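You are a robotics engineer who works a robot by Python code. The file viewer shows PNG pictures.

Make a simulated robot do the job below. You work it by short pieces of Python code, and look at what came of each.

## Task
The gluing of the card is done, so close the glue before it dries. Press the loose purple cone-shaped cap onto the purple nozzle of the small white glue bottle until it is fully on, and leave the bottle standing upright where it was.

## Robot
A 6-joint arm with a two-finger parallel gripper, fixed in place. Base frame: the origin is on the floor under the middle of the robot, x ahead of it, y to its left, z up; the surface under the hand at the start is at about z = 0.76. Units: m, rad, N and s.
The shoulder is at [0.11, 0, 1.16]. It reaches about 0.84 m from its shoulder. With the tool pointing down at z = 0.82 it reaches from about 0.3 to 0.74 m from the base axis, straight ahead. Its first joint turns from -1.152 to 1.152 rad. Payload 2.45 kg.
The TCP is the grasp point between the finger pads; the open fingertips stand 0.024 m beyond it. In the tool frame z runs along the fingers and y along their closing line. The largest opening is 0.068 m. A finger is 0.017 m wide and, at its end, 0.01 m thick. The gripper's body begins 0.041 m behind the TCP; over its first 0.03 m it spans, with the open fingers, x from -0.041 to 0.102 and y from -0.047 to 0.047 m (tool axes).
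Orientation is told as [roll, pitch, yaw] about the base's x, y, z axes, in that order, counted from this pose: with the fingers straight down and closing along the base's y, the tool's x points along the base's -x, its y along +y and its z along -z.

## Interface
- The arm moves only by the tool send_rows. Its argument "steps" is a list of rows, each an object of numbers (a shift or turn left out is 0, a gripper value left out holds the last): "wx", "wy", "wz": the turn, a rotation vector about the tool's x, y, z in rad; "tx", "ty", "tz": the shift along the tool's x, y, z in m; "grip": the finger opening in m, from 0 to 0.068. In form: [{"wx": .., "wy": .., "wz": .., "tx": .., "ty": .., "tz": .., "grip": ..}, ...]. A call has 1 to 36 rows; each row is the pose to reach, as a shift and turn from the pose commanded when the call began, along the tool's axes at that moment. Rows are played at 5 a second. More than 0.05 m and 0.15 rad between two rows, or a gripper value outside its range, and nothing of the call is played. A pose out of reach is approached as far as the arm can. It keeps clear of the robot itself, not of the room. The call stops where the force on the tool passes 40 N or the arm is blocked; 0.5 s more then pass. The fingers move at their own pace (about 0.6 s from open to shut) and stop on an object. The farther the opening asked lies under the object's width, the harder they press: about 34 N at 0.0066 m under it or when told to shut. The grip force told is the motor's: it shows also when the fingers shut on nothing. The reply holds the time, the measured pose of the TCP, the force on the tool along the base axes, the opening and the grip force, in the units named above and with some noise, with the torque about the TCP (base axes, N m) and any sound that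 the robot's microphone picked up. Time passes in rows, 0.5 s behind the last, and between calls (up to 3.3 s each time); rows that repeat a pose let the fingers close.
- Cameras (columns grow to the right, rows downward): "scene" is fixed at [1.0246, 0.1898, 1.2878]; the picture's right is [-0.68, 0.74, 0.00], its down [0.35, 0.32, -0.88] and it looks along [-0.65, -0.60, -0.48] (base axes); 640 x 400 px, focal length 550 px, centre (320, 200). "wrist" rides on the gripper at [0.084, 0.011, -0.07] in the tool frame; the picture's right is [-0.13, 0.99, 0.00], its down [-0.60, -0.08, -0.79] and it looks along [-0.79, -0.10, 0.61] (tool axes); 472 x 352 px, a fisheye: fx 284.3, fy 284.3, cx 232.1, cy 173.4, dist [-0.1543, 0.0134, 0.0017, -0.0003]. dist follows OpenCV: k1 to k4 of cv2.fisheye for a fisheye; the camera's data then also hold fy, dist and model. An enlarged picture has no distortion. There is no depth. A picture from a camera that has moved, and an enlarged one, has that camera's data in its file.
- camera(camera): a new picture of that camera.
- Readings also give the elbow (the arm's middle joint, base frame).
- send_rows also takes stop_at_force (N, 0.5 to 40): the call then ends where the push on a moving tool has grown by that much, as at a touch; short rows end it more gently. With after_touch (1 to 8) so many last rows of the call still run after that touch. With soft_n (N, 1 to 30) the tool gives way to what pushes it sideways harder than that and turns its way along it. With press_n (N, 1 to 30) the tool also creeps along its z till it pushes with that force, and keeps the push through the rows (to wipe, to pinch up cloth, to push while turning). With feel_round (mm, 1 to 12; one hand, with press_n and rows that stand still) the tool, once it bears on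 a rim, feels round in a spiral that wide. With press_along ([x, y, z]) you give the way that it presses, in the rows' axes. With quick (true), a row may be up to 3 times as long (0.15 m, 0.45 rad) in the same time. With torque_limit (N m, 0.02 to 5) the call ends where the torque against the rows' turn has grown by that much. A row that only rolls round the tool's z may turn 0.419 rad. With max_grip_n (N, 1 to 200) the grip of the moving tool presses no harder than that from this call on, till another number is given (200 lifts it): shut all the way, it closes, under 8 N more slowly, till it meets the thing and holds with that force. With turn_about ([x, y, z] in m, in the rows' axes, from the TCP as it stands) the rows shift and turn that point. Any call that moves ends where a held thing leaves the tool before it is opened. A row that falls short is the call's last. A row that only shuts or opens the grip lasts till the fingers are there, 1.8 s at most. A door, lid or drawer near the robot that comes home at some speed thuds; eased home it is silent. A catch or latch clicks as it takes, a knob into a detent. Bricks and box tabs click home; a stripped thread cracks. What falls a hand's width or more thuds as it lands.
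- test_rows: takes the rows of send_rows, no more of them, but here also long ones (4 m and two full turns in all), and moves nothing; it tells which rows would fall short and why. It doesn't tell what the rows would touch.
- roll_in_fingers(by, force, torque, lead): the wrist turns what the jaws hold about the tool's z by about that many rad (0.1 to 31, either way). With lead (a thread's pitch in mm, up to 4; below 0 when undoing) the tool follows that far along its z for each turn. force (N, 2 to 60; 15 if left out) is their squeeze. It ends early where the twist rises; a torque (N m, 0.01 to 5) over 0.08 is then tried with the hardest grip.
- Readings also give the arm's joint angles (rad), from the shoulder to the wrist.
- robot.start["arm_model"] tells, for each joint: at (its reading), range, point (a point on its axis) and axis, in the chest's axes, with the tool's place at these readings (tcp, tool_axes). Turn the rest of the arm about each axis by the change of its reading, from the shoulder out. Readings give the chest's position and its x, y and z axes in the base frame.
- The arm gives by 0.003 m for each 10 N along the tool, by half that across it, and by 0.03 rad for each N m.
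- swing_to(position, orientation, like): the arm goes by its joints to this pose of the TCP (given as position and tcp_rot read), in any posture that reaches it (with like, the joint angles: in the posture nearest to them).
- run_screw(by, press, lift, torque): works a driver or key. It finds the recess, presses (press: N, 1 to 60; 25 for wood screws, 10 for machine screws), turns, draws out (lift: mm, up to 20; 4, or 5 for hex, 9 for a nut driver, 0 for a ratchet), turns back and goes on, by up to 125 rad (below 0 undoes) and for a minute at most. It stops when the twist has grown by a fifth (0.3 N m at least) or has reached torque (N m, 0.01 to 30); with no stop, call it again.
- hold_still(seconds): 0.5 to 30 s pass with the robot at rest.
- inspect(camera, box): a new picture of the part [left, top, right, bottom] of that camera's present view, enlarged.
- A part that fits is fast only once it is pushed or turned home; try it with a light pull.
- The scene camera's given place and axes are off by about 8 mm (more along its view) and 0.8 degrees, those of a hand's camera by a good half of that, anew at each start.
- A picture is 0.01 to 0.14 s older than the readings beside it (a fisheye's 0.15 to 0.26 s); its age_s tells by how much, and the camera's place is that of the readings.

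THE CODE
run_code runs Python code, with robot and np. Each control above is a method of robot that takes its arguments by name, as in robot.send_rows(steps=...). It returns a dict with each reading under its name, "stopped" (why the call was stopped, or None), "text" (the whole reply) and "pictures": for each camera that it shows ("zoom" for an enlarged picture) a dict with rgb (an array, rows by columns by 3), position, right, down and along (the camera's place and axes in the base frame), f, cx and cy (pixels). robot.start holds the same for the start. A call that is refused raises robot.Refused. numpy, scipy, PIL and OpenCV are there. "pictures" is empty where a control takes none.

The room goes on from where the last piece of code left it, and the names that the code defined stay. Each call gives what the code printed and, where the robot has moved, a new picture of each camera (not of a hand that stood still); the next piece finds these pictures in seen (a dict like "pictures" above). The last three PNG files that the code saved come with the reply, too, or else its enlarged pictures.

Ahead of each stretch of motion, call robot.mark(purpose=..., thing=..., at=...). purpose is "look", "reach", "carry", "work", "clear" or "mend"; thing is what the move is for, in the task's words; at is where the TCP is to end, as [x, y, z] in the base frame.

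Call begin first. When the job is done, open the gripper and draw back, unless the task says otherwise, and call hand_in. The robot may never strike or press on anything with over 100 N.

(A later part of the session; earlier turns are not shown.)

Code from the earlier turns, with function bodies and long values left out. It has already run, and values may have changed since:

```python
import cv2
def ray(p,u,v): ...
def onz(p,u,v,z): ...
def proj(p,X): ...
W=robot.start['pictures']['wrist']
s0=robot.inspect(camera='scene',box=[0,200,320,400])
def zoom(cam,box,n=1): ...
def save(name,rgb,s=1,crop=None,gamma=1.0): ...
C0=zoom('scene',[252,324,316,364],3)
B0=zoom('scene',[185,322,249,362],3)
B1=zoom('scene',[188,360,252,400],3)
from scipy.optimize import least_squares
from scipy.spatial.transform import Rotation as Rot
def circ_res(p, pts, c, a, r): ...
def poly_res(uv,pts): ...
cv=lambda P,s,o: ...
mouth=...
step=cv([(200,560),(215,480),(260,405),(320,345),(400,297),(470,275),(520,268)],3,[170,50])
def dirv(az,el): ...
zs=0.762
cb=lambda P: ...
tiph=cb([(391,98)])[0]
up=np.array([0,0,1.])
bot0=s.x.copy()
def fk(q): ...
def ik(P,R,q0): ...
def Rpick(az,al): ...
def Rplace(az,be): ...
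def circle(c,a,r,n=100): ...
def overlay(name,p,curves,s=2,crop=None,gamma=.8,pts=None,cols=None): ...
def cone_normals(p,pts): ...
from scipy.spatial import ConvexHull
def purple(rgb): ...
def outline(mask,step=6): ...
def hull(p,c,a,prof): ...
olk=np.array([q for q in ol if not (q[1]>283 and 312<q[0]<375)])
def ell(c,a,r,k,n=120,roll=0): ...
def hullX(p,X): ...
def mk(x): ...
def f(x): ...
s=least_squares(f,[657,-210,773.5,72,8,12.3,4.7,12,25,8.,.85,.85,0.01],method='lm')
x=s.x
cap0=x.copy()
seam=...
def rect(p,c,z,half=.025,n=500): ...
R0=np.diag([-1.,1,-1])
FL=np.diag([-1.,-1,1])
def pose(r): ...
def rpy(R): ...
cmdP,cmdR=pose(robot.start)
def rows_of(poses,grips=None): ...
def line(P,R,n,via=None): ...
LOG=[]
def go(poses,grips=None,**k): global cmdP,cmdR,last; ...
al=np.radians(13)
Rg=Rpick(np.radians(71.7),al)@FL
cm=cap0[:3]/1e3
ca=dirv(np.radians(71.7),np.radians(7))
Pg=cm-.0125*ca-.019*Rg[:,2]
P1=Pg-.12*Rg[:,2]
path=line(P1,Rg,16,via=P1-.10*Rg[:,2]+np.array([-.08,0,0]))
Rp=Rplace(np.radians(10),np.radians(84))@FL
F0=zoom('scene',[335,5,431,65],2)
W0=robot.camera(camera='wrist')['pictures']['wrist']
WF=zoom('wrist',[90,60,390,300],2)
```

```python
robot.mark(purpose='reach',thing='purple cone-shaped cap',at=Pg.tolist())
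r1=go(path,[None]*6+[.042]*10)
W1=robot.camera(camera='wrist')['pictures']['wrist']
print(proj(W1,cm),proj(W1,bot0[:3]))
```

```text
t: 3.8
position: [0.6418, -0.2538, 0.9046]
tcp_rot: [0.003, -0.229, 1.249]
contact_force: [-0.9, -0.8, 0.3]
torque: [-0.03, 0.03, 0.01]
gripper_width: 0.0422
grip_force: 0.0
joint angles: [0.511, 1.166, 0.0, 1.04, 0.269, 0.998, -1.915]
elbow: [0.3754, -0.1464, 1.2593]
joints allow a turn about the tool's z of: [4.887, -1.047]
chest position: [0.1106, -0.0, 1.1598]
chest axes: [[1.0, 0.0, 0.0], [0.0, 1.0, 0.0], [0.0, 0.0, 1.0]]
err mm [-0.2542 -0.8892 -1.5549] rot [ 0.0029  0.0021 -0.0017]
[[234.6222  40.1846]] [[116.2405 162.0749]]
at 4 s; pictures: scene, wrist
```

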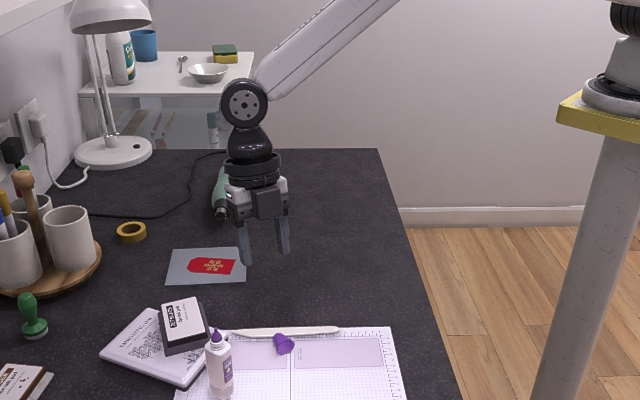

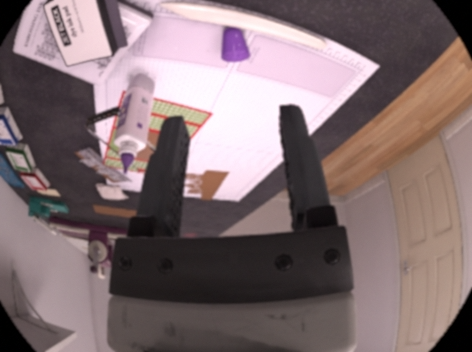

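```python
rr=robot.camera(camera='wrist');print(rr['text']);W1=rr['pictures']['wrist'];print({k:v for k,v in W1.items() if k!='rgb'})
Wa=zoom('wrist',[150,0,390,130],3);Wb=zoom('wrist',[80,60,200,180],3);F1=zoom('scene',[216,210,312,270],3)
for p in (Wa,Wb):print({k:v for k,v in p.items() if k!='rgb'})
save('wa.png',Wa['rgb'],2,gamma=1.5);save('wb.png',Wb['rgb'],2,gamma=1.3);save('f1.png',F1['rgb'],2,gamma=.6)
```

```text
taken
{'position': array([ 0.6011, -0.3427,  0.9553]), 'right': array([-0.901 ,  0.433 ,  0.0302]), 'down': array([0.2036, 0.3602, 0.9104]), 'along': array([ 0.3833,  0.8264, -0.4126]), 'f': 284.3, 'cx': 232.1, 'cy': 173.4, 'fy': 284.3, 'dist': array([-0.1543,  0.0134,  0.0017, -0.0003]), 'model': 'fisheye', 'age_s': 0.191}
{'position': array([ 0.6011, -0.3427,  0.9553]), 'right': array([-0.901 ,  0.433 ,  0.0302]), 'down': array([0.2036, 0.3602, 0.9104]), 'along': array([ 0.3833,  0.8264, -0.4126]), 'f': 359.3, 'cx': 138.0, 'cy': 447.0, 'age_s': 0.191}
{'position': array([ 0.6011, -0.3427,  0.9553]), 'right': array([-0.901 ,  0.433 ,  0.0302]), 'down': array([0.2036, 0.3602, 0.9104]), 'along': array([ 0.3833,  0.8264, -0.4126]), 'f': 794.7, 'cx': 562.0, 'cy': 434.4, 'age_s': 0.191}
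at 4 s; pictures: wa.png, wb.png, f1.png
```

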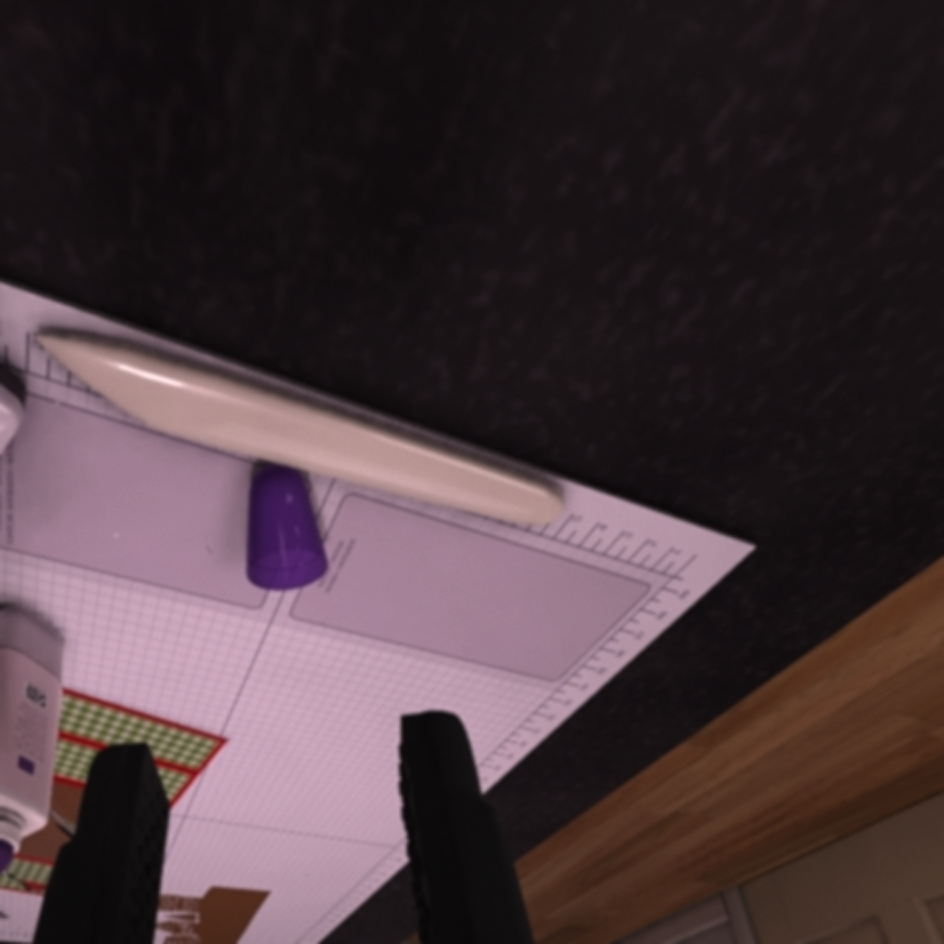

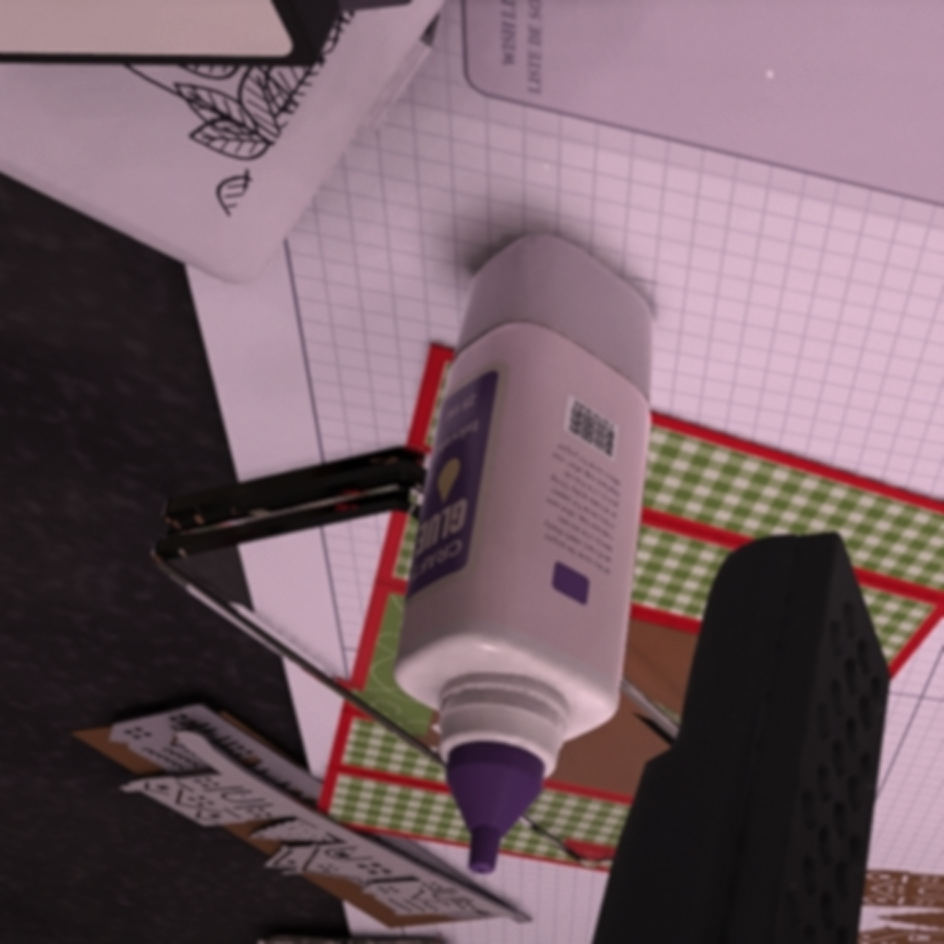

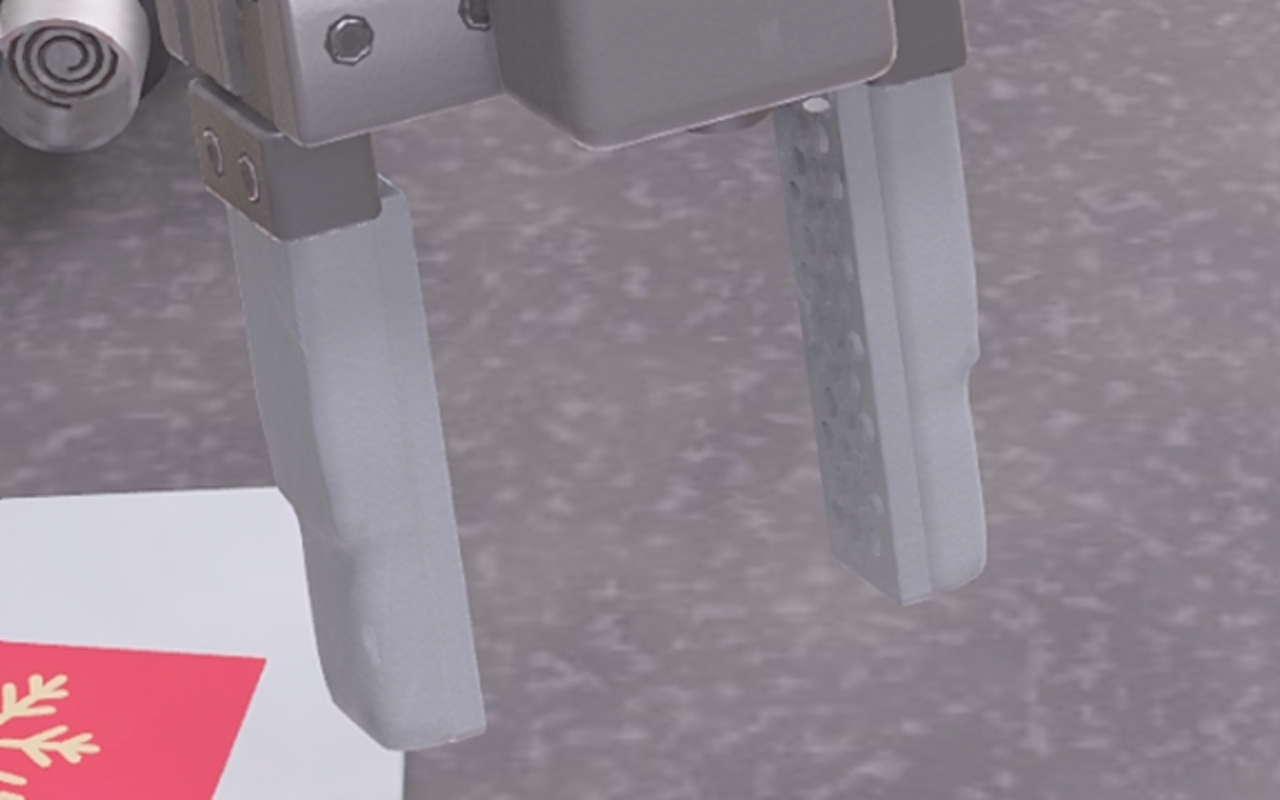

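```python
def camRT(p): return np.array(p['position']),np.stack([p['right'],p['down'],p['along']],1)
for r,p in ((robot.start,W),(robot.start,W0),(r1,r1['pictures'].get('wrist',W1)),(r1,W1)):
    P,R=pose(r);o,C=camRT(p);print(R.T@(o-P),(R.T@C).T.ravel(),fk(r['joint angles'])[0]-P)
SA=zoom('scene',[225,315,315,380],3);SB=zoom('scene',[310,315,410,380],3)
WC=zoom('wrist',[290,20,390,110],3)
save('sa.png',SA['rgb'],2);save('sb.png',SB['rgb'],2);save('wc.png',WC['rgb'],2,gamma=1.3)
```

```text
[ 0.0843  0.0119 -0.0703] [-0.1294  0.9916  0.002  -0.6044 -0.0773 -0.7929 -0.7862 -0.1038  0.6094] [-0.0002  0.      0.0001]
[ 0.0843  0.0119 -0.0703] [-0.1294  0.9916  0.002  -0.6044 -0.0773 -0.7929 -0.7862 -0.1038  0.6094] [-0.0002  0.      0.0001]
[ 0.0832  0.0107 -0.0714] [-0.1294  0.9917  0.0021 -0.6022 -0.0768 -0.7947 -0.7879 -0.1041  0.607 ] [0.0009 0.0009 0.0007]
[ 0.0832  0.0107 -0.0714] [-0.1294  0.9917  0.0021 -0.6022 -0.0768 -0.7947 -0.7879 -0.1041  0.607 ] [0.0009 0.0009 0.0007]
at 4 s; pictures: sa.png, sb.png, wc.png
```

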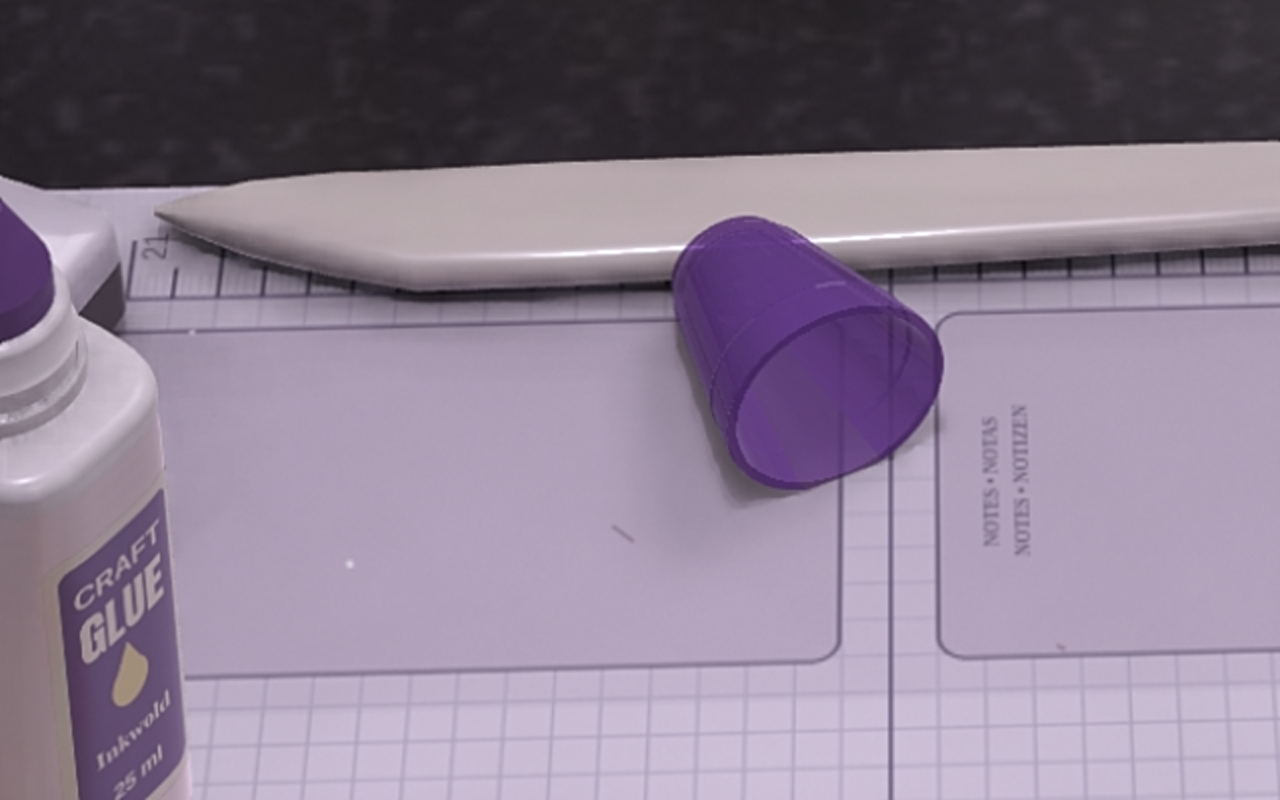

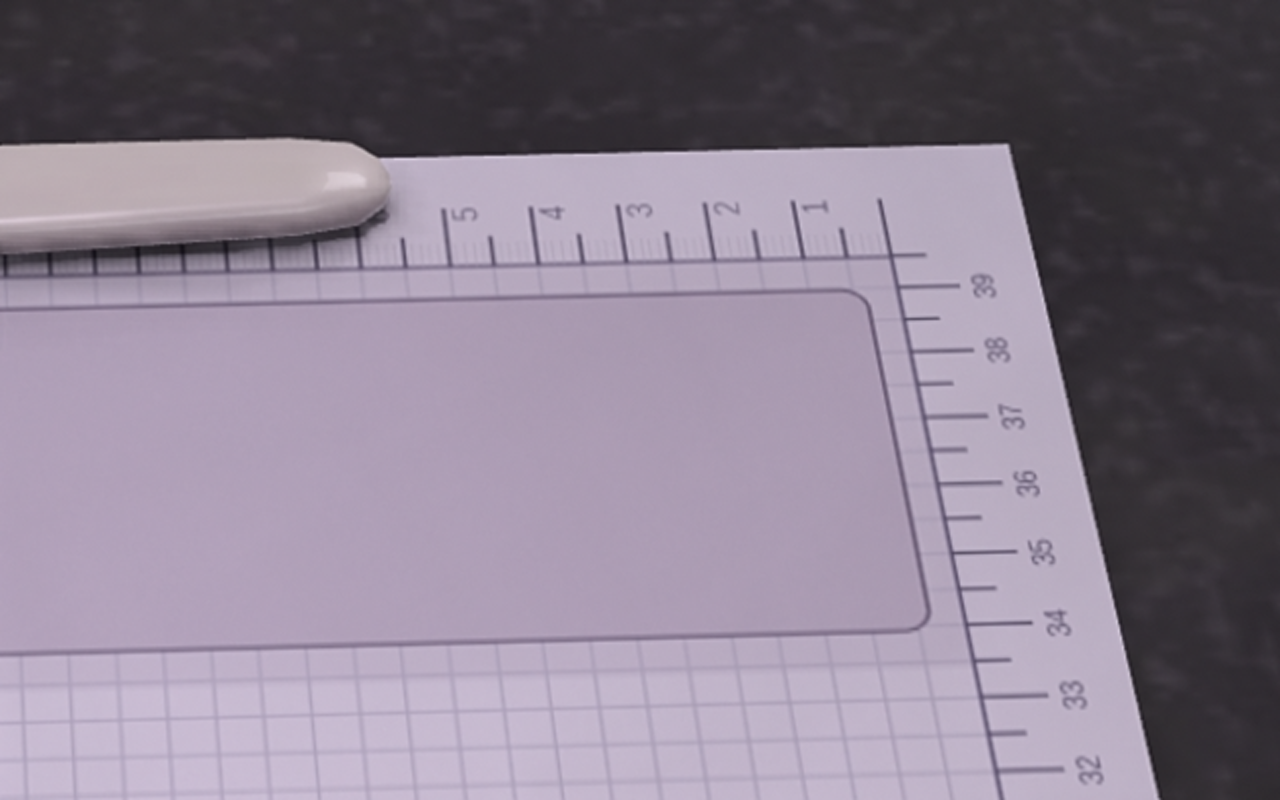

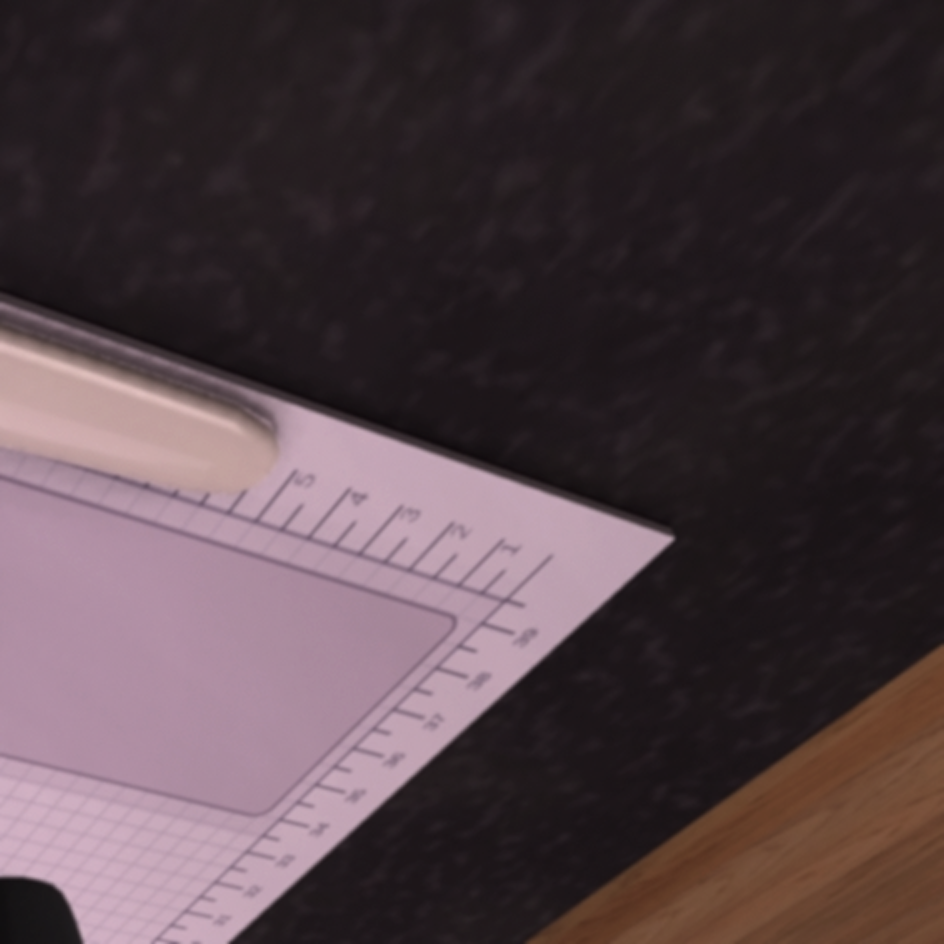

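```python
STOPS=[(robot.start,W0),(r1,W1)]
def mount():
    ts=[];Rs=[]
    for r,p in STOPS:
        o,C=camRT(p)
        for P,R in (pose(r),fk(r['joint angles'])[:2]):
            ts.append(R.T@(o-P));Rs.append(R.T@C)
    return np.mean(ts,0),Rot.from_matrix(Rs).mean().as_matrix()
Mt,MR=mount();print(Mt)
def toolof(p):
    o,C=camRT(p);R=Rot.from_matrix(C@MR.T).as_matrix();return o-R@Mt,R
def isscene(p): return abs(p['position'][0]-1.0246)<1e-3
def fix(p,x=None):
    x=CAL if x is None else x
    d=x[:6] if isscene(p) else x[6:12]
    o,C=camRT(p);q=dict(p);q['position']=o+C@d[:3]/1e3
    C=C@Rot.from_rotvec(np.radians(d[3:])).as_matrix();q['right'],q['down'],q['along']=C.T;return q
h=lambda u,v,s=2:(np.array([u,v])+.5)/s-.5
S0=s0['pictures']['zoom']
# finger corners: (pic, stop pic, opening, sx, sy, uv, sigma)
FO=[(F0,W0,.068,-1,-1,h(183,608),1.5),(F0,W0,.068,1,-1,h(263,588),1.5),(F0,W0,.068,-1,1,h(623,711),1.5),
(F1,W1,.042,-1,1,h(902,605),1.5),(F1,W1,.042,1,1,h(833,562),1.5),(F1,W1,.042,-1,-1,h(486,733),1.5),
(WF,W0,.068,1,-1,h(251,312),1),(WF,W0,.068,-1,-1,h(279,369),1.5),(WF,W0,.068,1,1,h(622,273),1),
(Wa,W1,.042,1,-1,h(147,743),1),(Wa,W1,.042,1,1,h(402,715),1),(Wb,W1,.042,1,-1,h(838,532),1.5),(Wb,W1,.042,-1,-1,h(889,668),3)]
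PT={'corner':('mat',[(SB,h(1009,144)),(WC,h(676,538)),(Wa,h(757,547)),(WF,h(818,245))]),
'org':('mat',[(SB,h(891,256)),(WC,h(507,600))]),
't5':('mat',[(SB,h(450,266)),(WC,h(259,522))]),
't34':('mat',[(SB,h(968,624)),(WC,h(280,820))]),
'dot':('mat',[(SA,h(349,564)),(Wb,h(770,74)),(Wa,h(116,535))]),
'dash':('mat',[(SA,h(623,534)),(Wa,h(210,550))]),
'ftip':(None,[(SA,h(155,212)),(Wa,h(37,338))]),
'noz':(None,[(B0,tiph),(Wb,h(482,868))]),
'c1':('tab',[(S0,np.array([346,98.])),(WF,h(329,384))]),
'c2':('tab',[(S0,np.array([494,93.])),(WF,h(403,293))]),
'c3':('tab',[(S0,np.array([492,163.])),(WF,h(504,347))]),
'c4':('tab',[(S0,np.array([331,171.])),(WF,h(421,425))])}
def tri(obs):
    A=np.zeros((3,3));b=np.zeros(3)
    for p,uv in obs:
        o,d=ray(p,*uv);M=np.eye(3)-np.outer(d,d);A+=M;b+=M@o
    return np.linalg.solve(A,b)
def BA(verbose=True):
    global CAL,XP
    names=list(PT)
    def f(x):
        r=[x[:3]/np.array([6,6,10]),x[3:6]/.7,x[6:9]/4,x[9:12]/.45,[(x[12]-x[13]-1.5)/1.5,(x[14]-8.)/1,(x[15]-24)/.5,x[16]/.7]]
        for p,w,op,sx,sy,uv,sg in FO:
            P,R=toolof(w);X=P+R@np.array([sx*x[14],sy*(op*500+x[16]),x[15]])/1e3
            r.append((proj(fix(p,x),X)[0]-uv)/sg)
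        for i,n in enumerate(names):
            X=x[17+3*i:20+3*i];k,obs=PT[n]
            for p,uv in obs: r.append((proj(fix(p,x),X/1e3)[0]-uv)/.8)
            if k: r.append([(X[2]-x[12 if k=='mat' else 13])/.1])
        return np.concatenate(r)
    x0=np.r_[np.zeros(12),762,760,8,24,0,np.concatenate([tri(PT[n][1])*1e3 for n in names])]
    s=least_squares(f,x0,loss='soft_l1',f_scale=2);CAL=s.x;sd=np.sqrt(np.diag(np.linalg.inv(s.jac.T@s.jac)))
    XP={n:s.x[17+3*i:20+3*i]/1e3 for i,n in enumerate(names)}
    print('cal',s.x[:17].round(2),'\nsd',sd[:17].round(2),'rms',s.fun.std())
    if verbose: print(s.fun.round(1))
    for i,n in enumerate(names):print(n,XP[n],sd[17+3*i:20+3*i].round(2))
BA()
print(np.linalg.norm(XP['org']-XP['t5']),np.linalg.norm(XP['org']-XP['t34']))
```

```text
[ 0.084   0.0114 -0.0707]
cal [ -4.45  -1.75  -8.16  -0.61   0.77  -0.44  -0.51  -1.39  -3.65  -0.56
  -0.07   0.28 764.45 763.74   7.81  24.04   0.77] 
sd [1.82 2.68 2.32 0.19 0.13 0.08 0.32 0.56 0.61 0.14 0.1  0.09 0.83 1.14
 0.19 0.5  0.13] rms 0.43882182997881874
[-0.7 -0.3 -0.8 -0.9  1.1 -0.6 -0.1 -0.3 -0.9 -1.3 -0.1  0.6 -0.5 -0.2
  0.1  1.1  0.3  0.4 -0.7 -0.1  0.1 -0.3 -0.3  0.6  0.4 -1.1  0.1 -0.
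  0.1  0.1 -0.5 -0.2 -0.  -0.2  0.1 -0.5 -0.5 -0.1  0.2 -0.  -0.   0.4
 -0.1  0.3  0.8  0.4 -0.3 -0.1 -0.8  1.3 -0.1 -0.1 -0.1  0.2  0.3 -0.1
  0.3 -0.1 -0.4 -0.2  0.  -0.1  0.4  0.3 -0.6  0.3  0.3 -0.2 -0.4  0.1
 -0.   0.  -0.1  0.1 -0.1 -0.4  0.1 -0.   0.1  0.  -0.1  0.  -0.2 -0.
  0.4 -0.   0.3  0.6 -0.9  0.3  0.1  0.1 -0.5  0.3  0.6 -0.1 -0.   0.2
 -0.1 -0.2  0.  -0.3 -0.   0.4 -1.1  0. ]
corner [ 0.5271 -0.1257  0.7644] [0.58 0.57 0.83]
org [ 0.5509 -0.1246  0.7644] [0.51 0.58 0.83]
t5 [ 0.5857 -0.1596  0.7645] [0.38 0.49 0.83]
t34 [ 0.5897 -0.0857  0.7645] [0.48 0.7  0.82]
dot [ 0.7066 -0.2239  0.7644] [0.41 0.39 0.82]
dash [ 0.6841 -0.206   0.7644] [0.36 0.43 0.83]
ftip [ 0.6883 -0.2773  0.7675] [0.46 0.38 0.91]
noz [ 0.7599 -0.207   0.8662] [0.37 0.37 0.56]
c1 [ 0.6222 -0.5081  0.7637] [1.22 1.41 1.14]
c2 [ 0.5305 -0.424   0.7637] [1.06 1.1  1.14]
c3 [ 0.5965 -0.3509  0.7637] [0.96 1.03 1.14]
c4 [ 0.6877 -0.4337  0.7637] [1.11 1.26 1.14]
0.04928409339785307 0.054936403375445475
at 4 s; pictures: none, as the robot has not moved
```

```python
WD=zoom('wrist',[200,10,270,80],3)
pm=purple(WD['rgb']);olw=outline((pm>0.33)&(WD['rgb'].sum(2)>120),6)
def fitcap(views,x0):
    def f(x):
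        E=mk(x);c=fix(C0)
        return np.concatenate([poly_res(proj(c,E[0]),mouth[:8]),poly_res(proj(c,E[1]),step[:6]),poly_res(hullX(c,E),olk)]+[poly_res(hullX(fix(p),E),o) for p,o in views]+[[x[12]*30]])
    s=least_squares(f,x0,method='lm');print(s.x,s.fun.std(),np.abs(s.fun).max());return s.x
x0=cap0.copy();x0[:3]=onz(fix(C0),*proj(C0,cm)[0],.7746)*1e3;print(x0[:3])
cap1=fitcap([(WD,olw)],x0)
overlay('o.png',fix(WD),mk(cap1),2,pts=olw,gamma=1.1)
def topdown(p,c,z,curves,half=.05,n=700):
    im=np.ascontiguousarray(rect(p,c,z,half,n))
    for X in curves:
        uv=np.stack([(X[:,0]-c[0]+half),(half-(X[:,1]-c[1]))],1)/(2*half)*(n-1)
        cv2.polylines(im,[uv.round().astype(np.int32)],False,(0,160,0),1,cv2.LINE_AA)
    return im
def fingers(P,R,op,zz=.024):
    return [P+np.array([[-.0085,s*op/2,zz],[.0085,s*op/2,zz],[.0085,s*(op/2+.0105),zz],[-.0085,s*(op/2+.0105),zz],[-.0085,s*op/2,zz]])@R.T for s in (-1,1)]
cm=cap1[:3]/1e3;ca=dirv(*np.radians(cap1[3:5]));Rg=Rpick(np.radians(cap1[3]),al)@FL
Pg=cm-.0115*ca-.018*Rg[:,2];print(Pg,fingers(Pg,Rg,.036)[0][:,2])
save('t.png',np.hstack([topdown(fix(p),cm,.767,fingers(Pg,Rg,.036)+mk(cap1)) for p in (Wa,SA)]))
```

```text
[ 661.9561 -196.1762  774.6   ]
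[ 661.8898 -196.4059  774.4322   71.1348    9.4643   12.606     6.3636
   11.661    27.3922    7.0697    0.8491    0.9449    0.0628] 1.4293885343212664 4.704043541845199
[ 0.6569 -0.211   0.7901] [0.7686 0.7648 0.7648 0.7686 0.7686]
at 4 s; pictures: o.png, t.png
```

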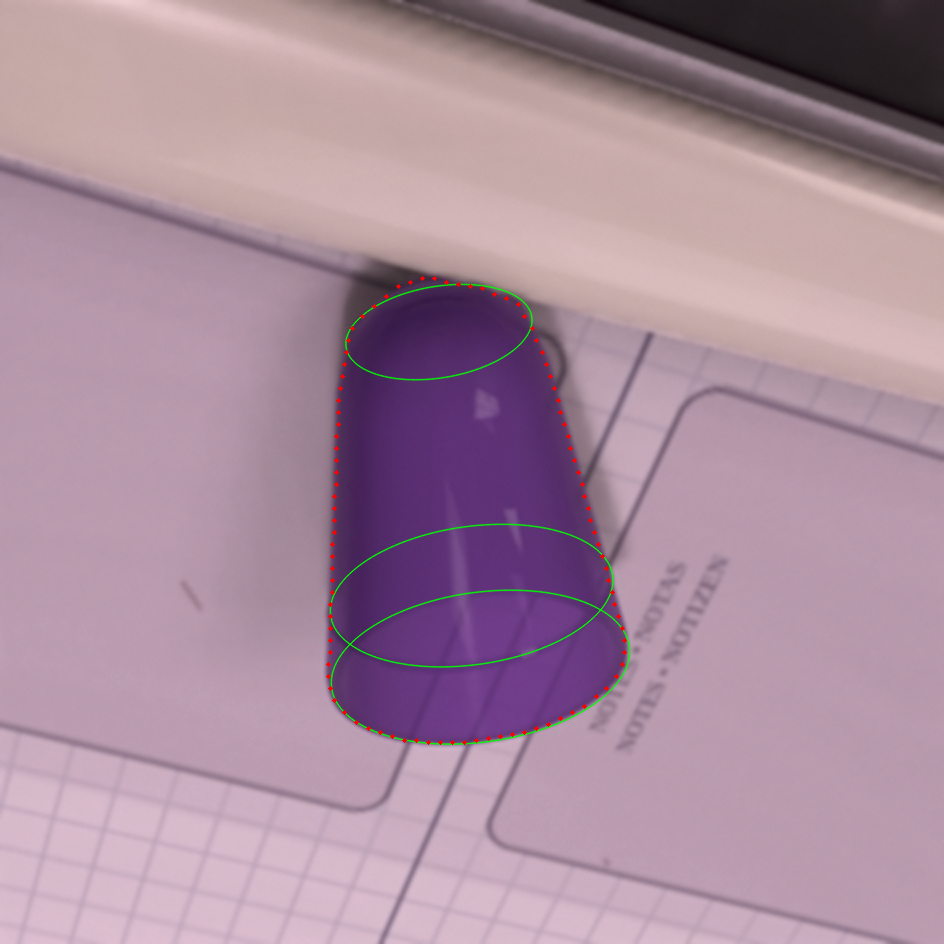

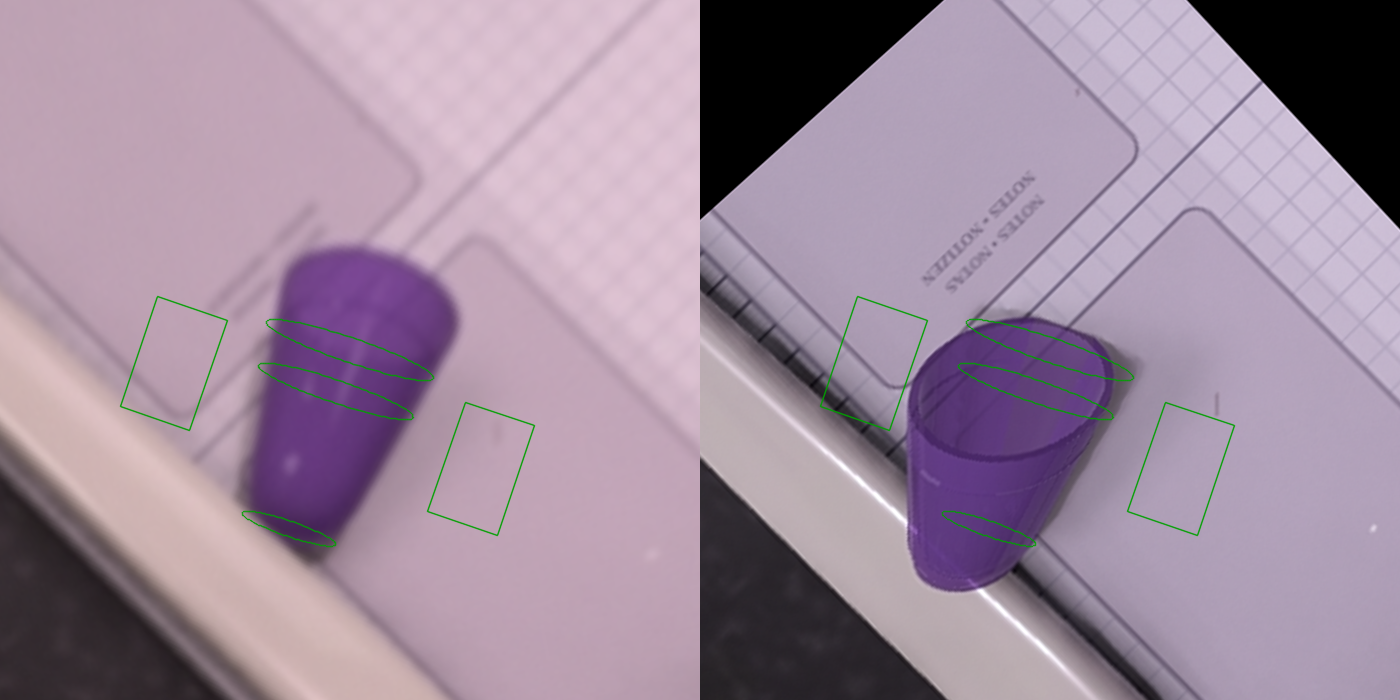

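```python
al=np.radians(12);Rg=Rpick(np.radians(71.3),al)@FL
Pg=cm-.0115*ca-.019*Rg[:,2];print(Pg,fingers(Pg,Rg,.036)[0][:,2])
robot.mark(purpose='reach',thing='purple cone-shaped cap',at=Pg.tolist())
P2=Pg-.028*Rg[:,2]
r2=go(line(P2,Rg,7,via=P2-.04*Rg[:,2]),[.036]*7)
W2=robot.camera(camera='wrist')['pictures']['wrist'];STOPS.append((r2,W2));Mt,MR=mount();print(Mt,toolof(W2)[0]-cmdP)
def boxat(cam,X,w,hh=None):
    p=robot.camera(camera=cam)['pictures'][cam];u,v=proj(fix(p),X)[0];H,Wd=p['rgb'].shape[:2];hh=hh or w
    u=np.clip(u,w/2,Wd-w/2);v=np.clip(v,hh/2,H-hh/2);l=int(u-w/2);t=int(v-hh/2);return [l,t,l+w,t+hh]
W2a=zoom('wrist',boxat('wrist',cm,200,160),3);W2b=zoom('wrist',boxat('wrist',cm-.013*ca,100),3)
F2=zoom('scene',boxat('scene',cm+[0,-.012,.014],96,60),3)
P,R=toolof(W2)
overlay('a.png',fix(W2a),[],2,pts=[proj(fix(W2a),XP[n])[0] for n in ('dot','dash','t5','org','t34')],gamma=1.3)
overlay('b.png',fix(W2b),mk(cap1)+fingers(P,R,.036),2,gamma=1.1)
overlay('c.png',fix(F2),mk(cap1)+fingers(P,R,.036),2,gamma=.7)
```

```text
[ 0.657  -0.2109  0.7911] [0.7694 0.7659 0.7659 0.7694 0.7694]
t: 5.7
position: [0.6549, -0.2166, 0.8184]
tcp_rot: [0.005, -0.209, 1.24]
contact_force: [-0.9, -0.4, -0.2]
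torque: [0.0, -0.01, -0.01]
gripper_width: 0.0357
grip_force: 0.1
joint angles: [0.44, 1.354, 0.0, 0.948, 0.269, 0.887, -1.857]
elbow: [0.3962, -0.1341, 1.1991]
joints allow a turn about the tool's z of: [4.887, -1.047]
chest position: [0.1106, -0.0, 1.1598]
chest axes: [[1.0, 0.0, 0.0], [0.0, 1.0, 0.0], [0.0, 0.0, 1.0]]
err mm [-0.189  -0.204  -0.1141] rot [ 0.0012  0.0048 -0.0034]
[ 0.0836  0.0113 -0.0707] [0.0004 0.0007 0.0003]
at 6 s; pictures: scene, wrist, a.png, b.png, c.png
```

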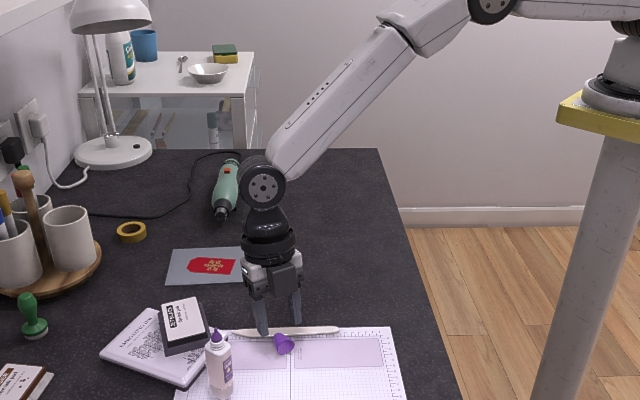

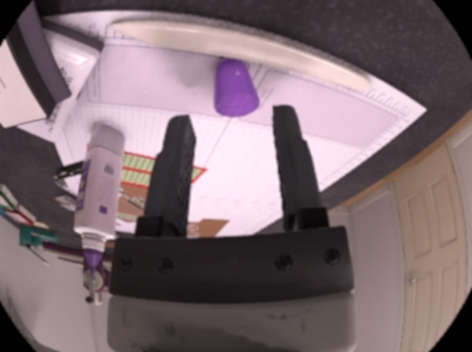

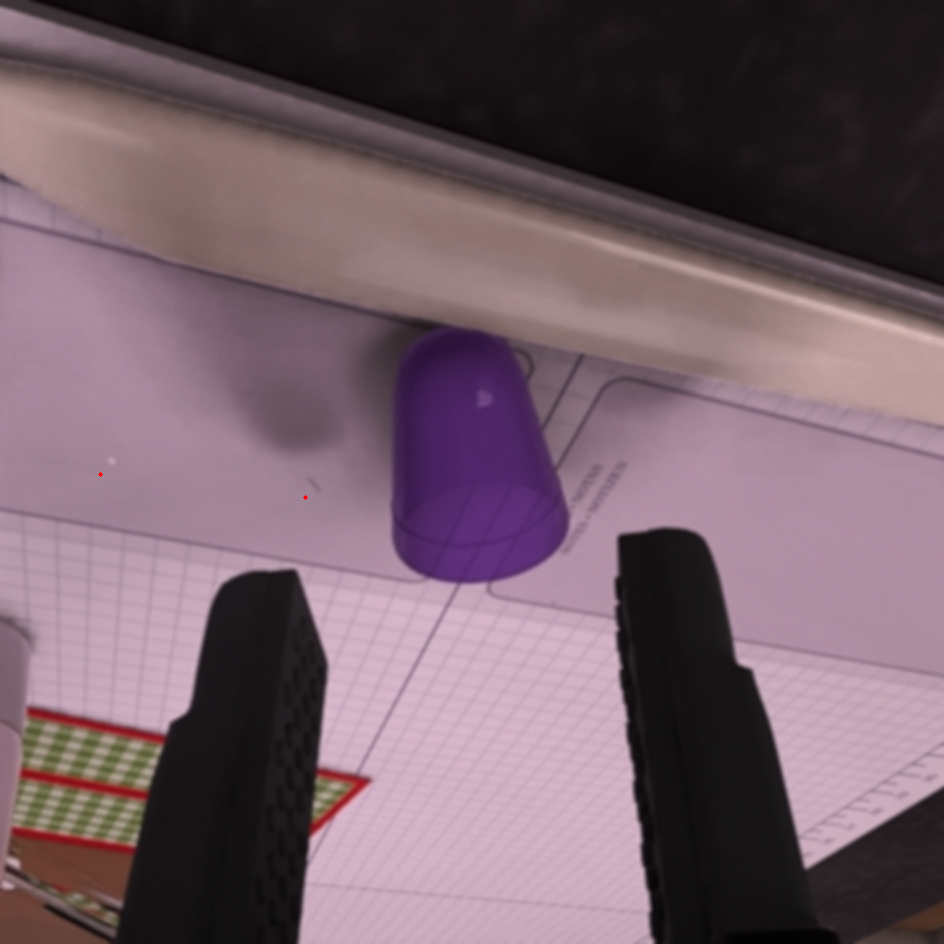

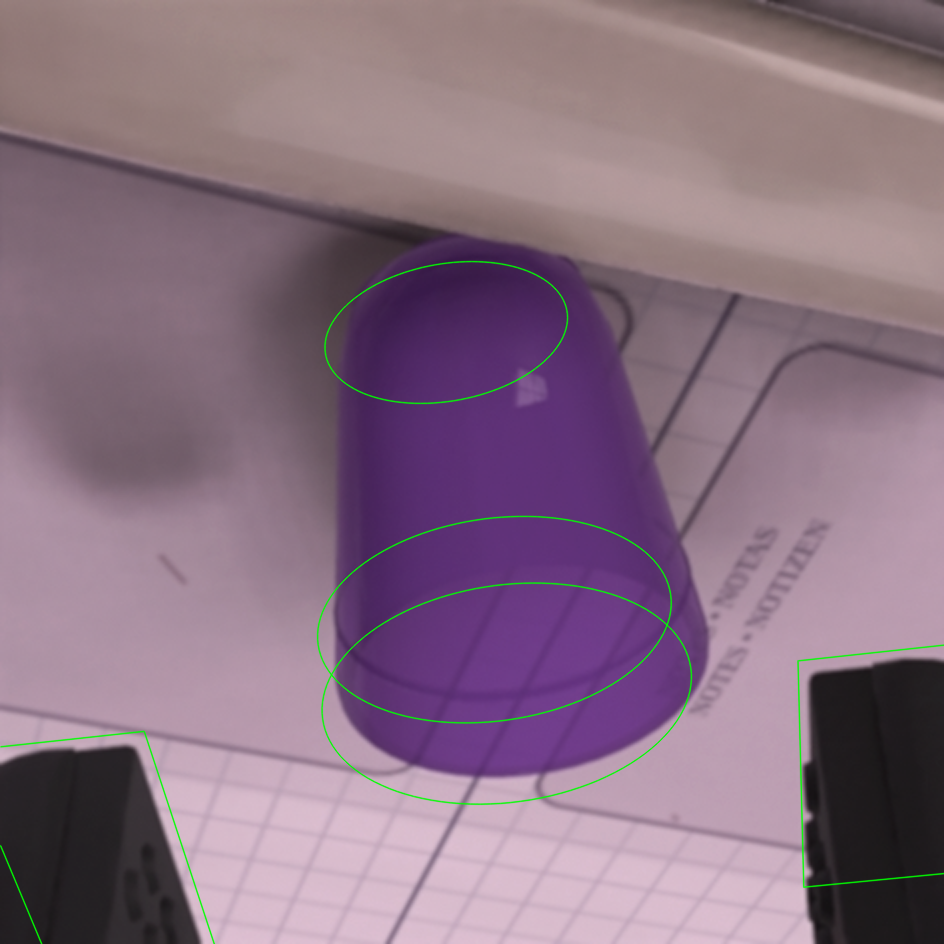

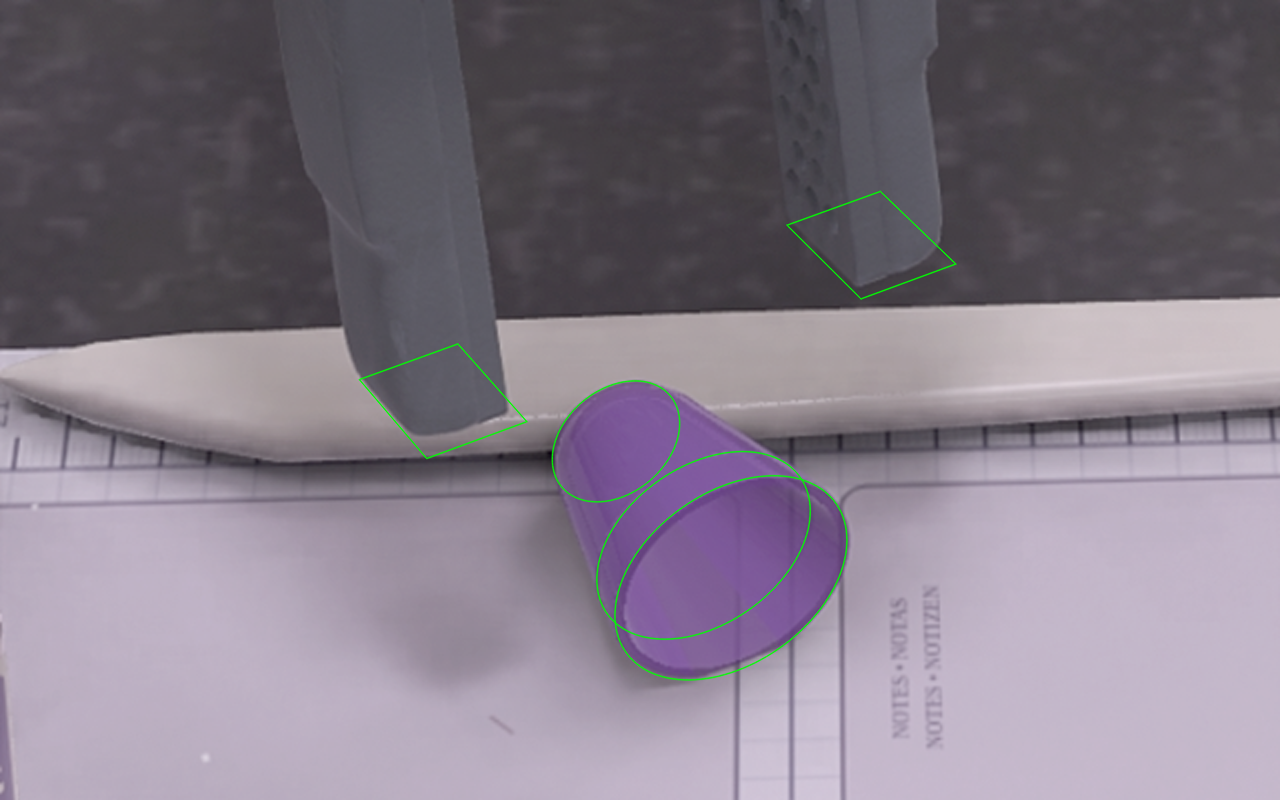

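```python
W2c=zoom('wrist',[40,160,160,290],3);W2d=zoom('wrist',[350,70,440,160],3)
save('a.png',W2c['rgb'],2,gamma=1.2);save('b.png',W2d['rgb'],2,gamma=1.2)
r=r2;p=W2
for P,R in (pose(r),fk(r['joint angles'])[:2],(cmdP,cmdR)):
    o,C=camRT(p);print(R.T@(o-P),(R.T@C).T.ravel())
```

```text
[ 0.0826  0.0108 -0.0708] [-0.1285  0.9917 -0.0009 -0.603  -0.0788 -0.7938 -0.7873 -0.1015  0.6081]
[ 0.0833  0.0114 -0.0704] [-0.1294  0.9916  0.0003 -0.6032 -0.0784 -0.7936 -0.787  -0.103   0.6083]
[ 0.0828  0.011  -0.0708] [-0.1328  0.9911 -0.0049 -0.603  -0.0847 -0.7932 -0.7866 -0.1024  0.6089]
at 6 s; pictures: a.png, b.png
```

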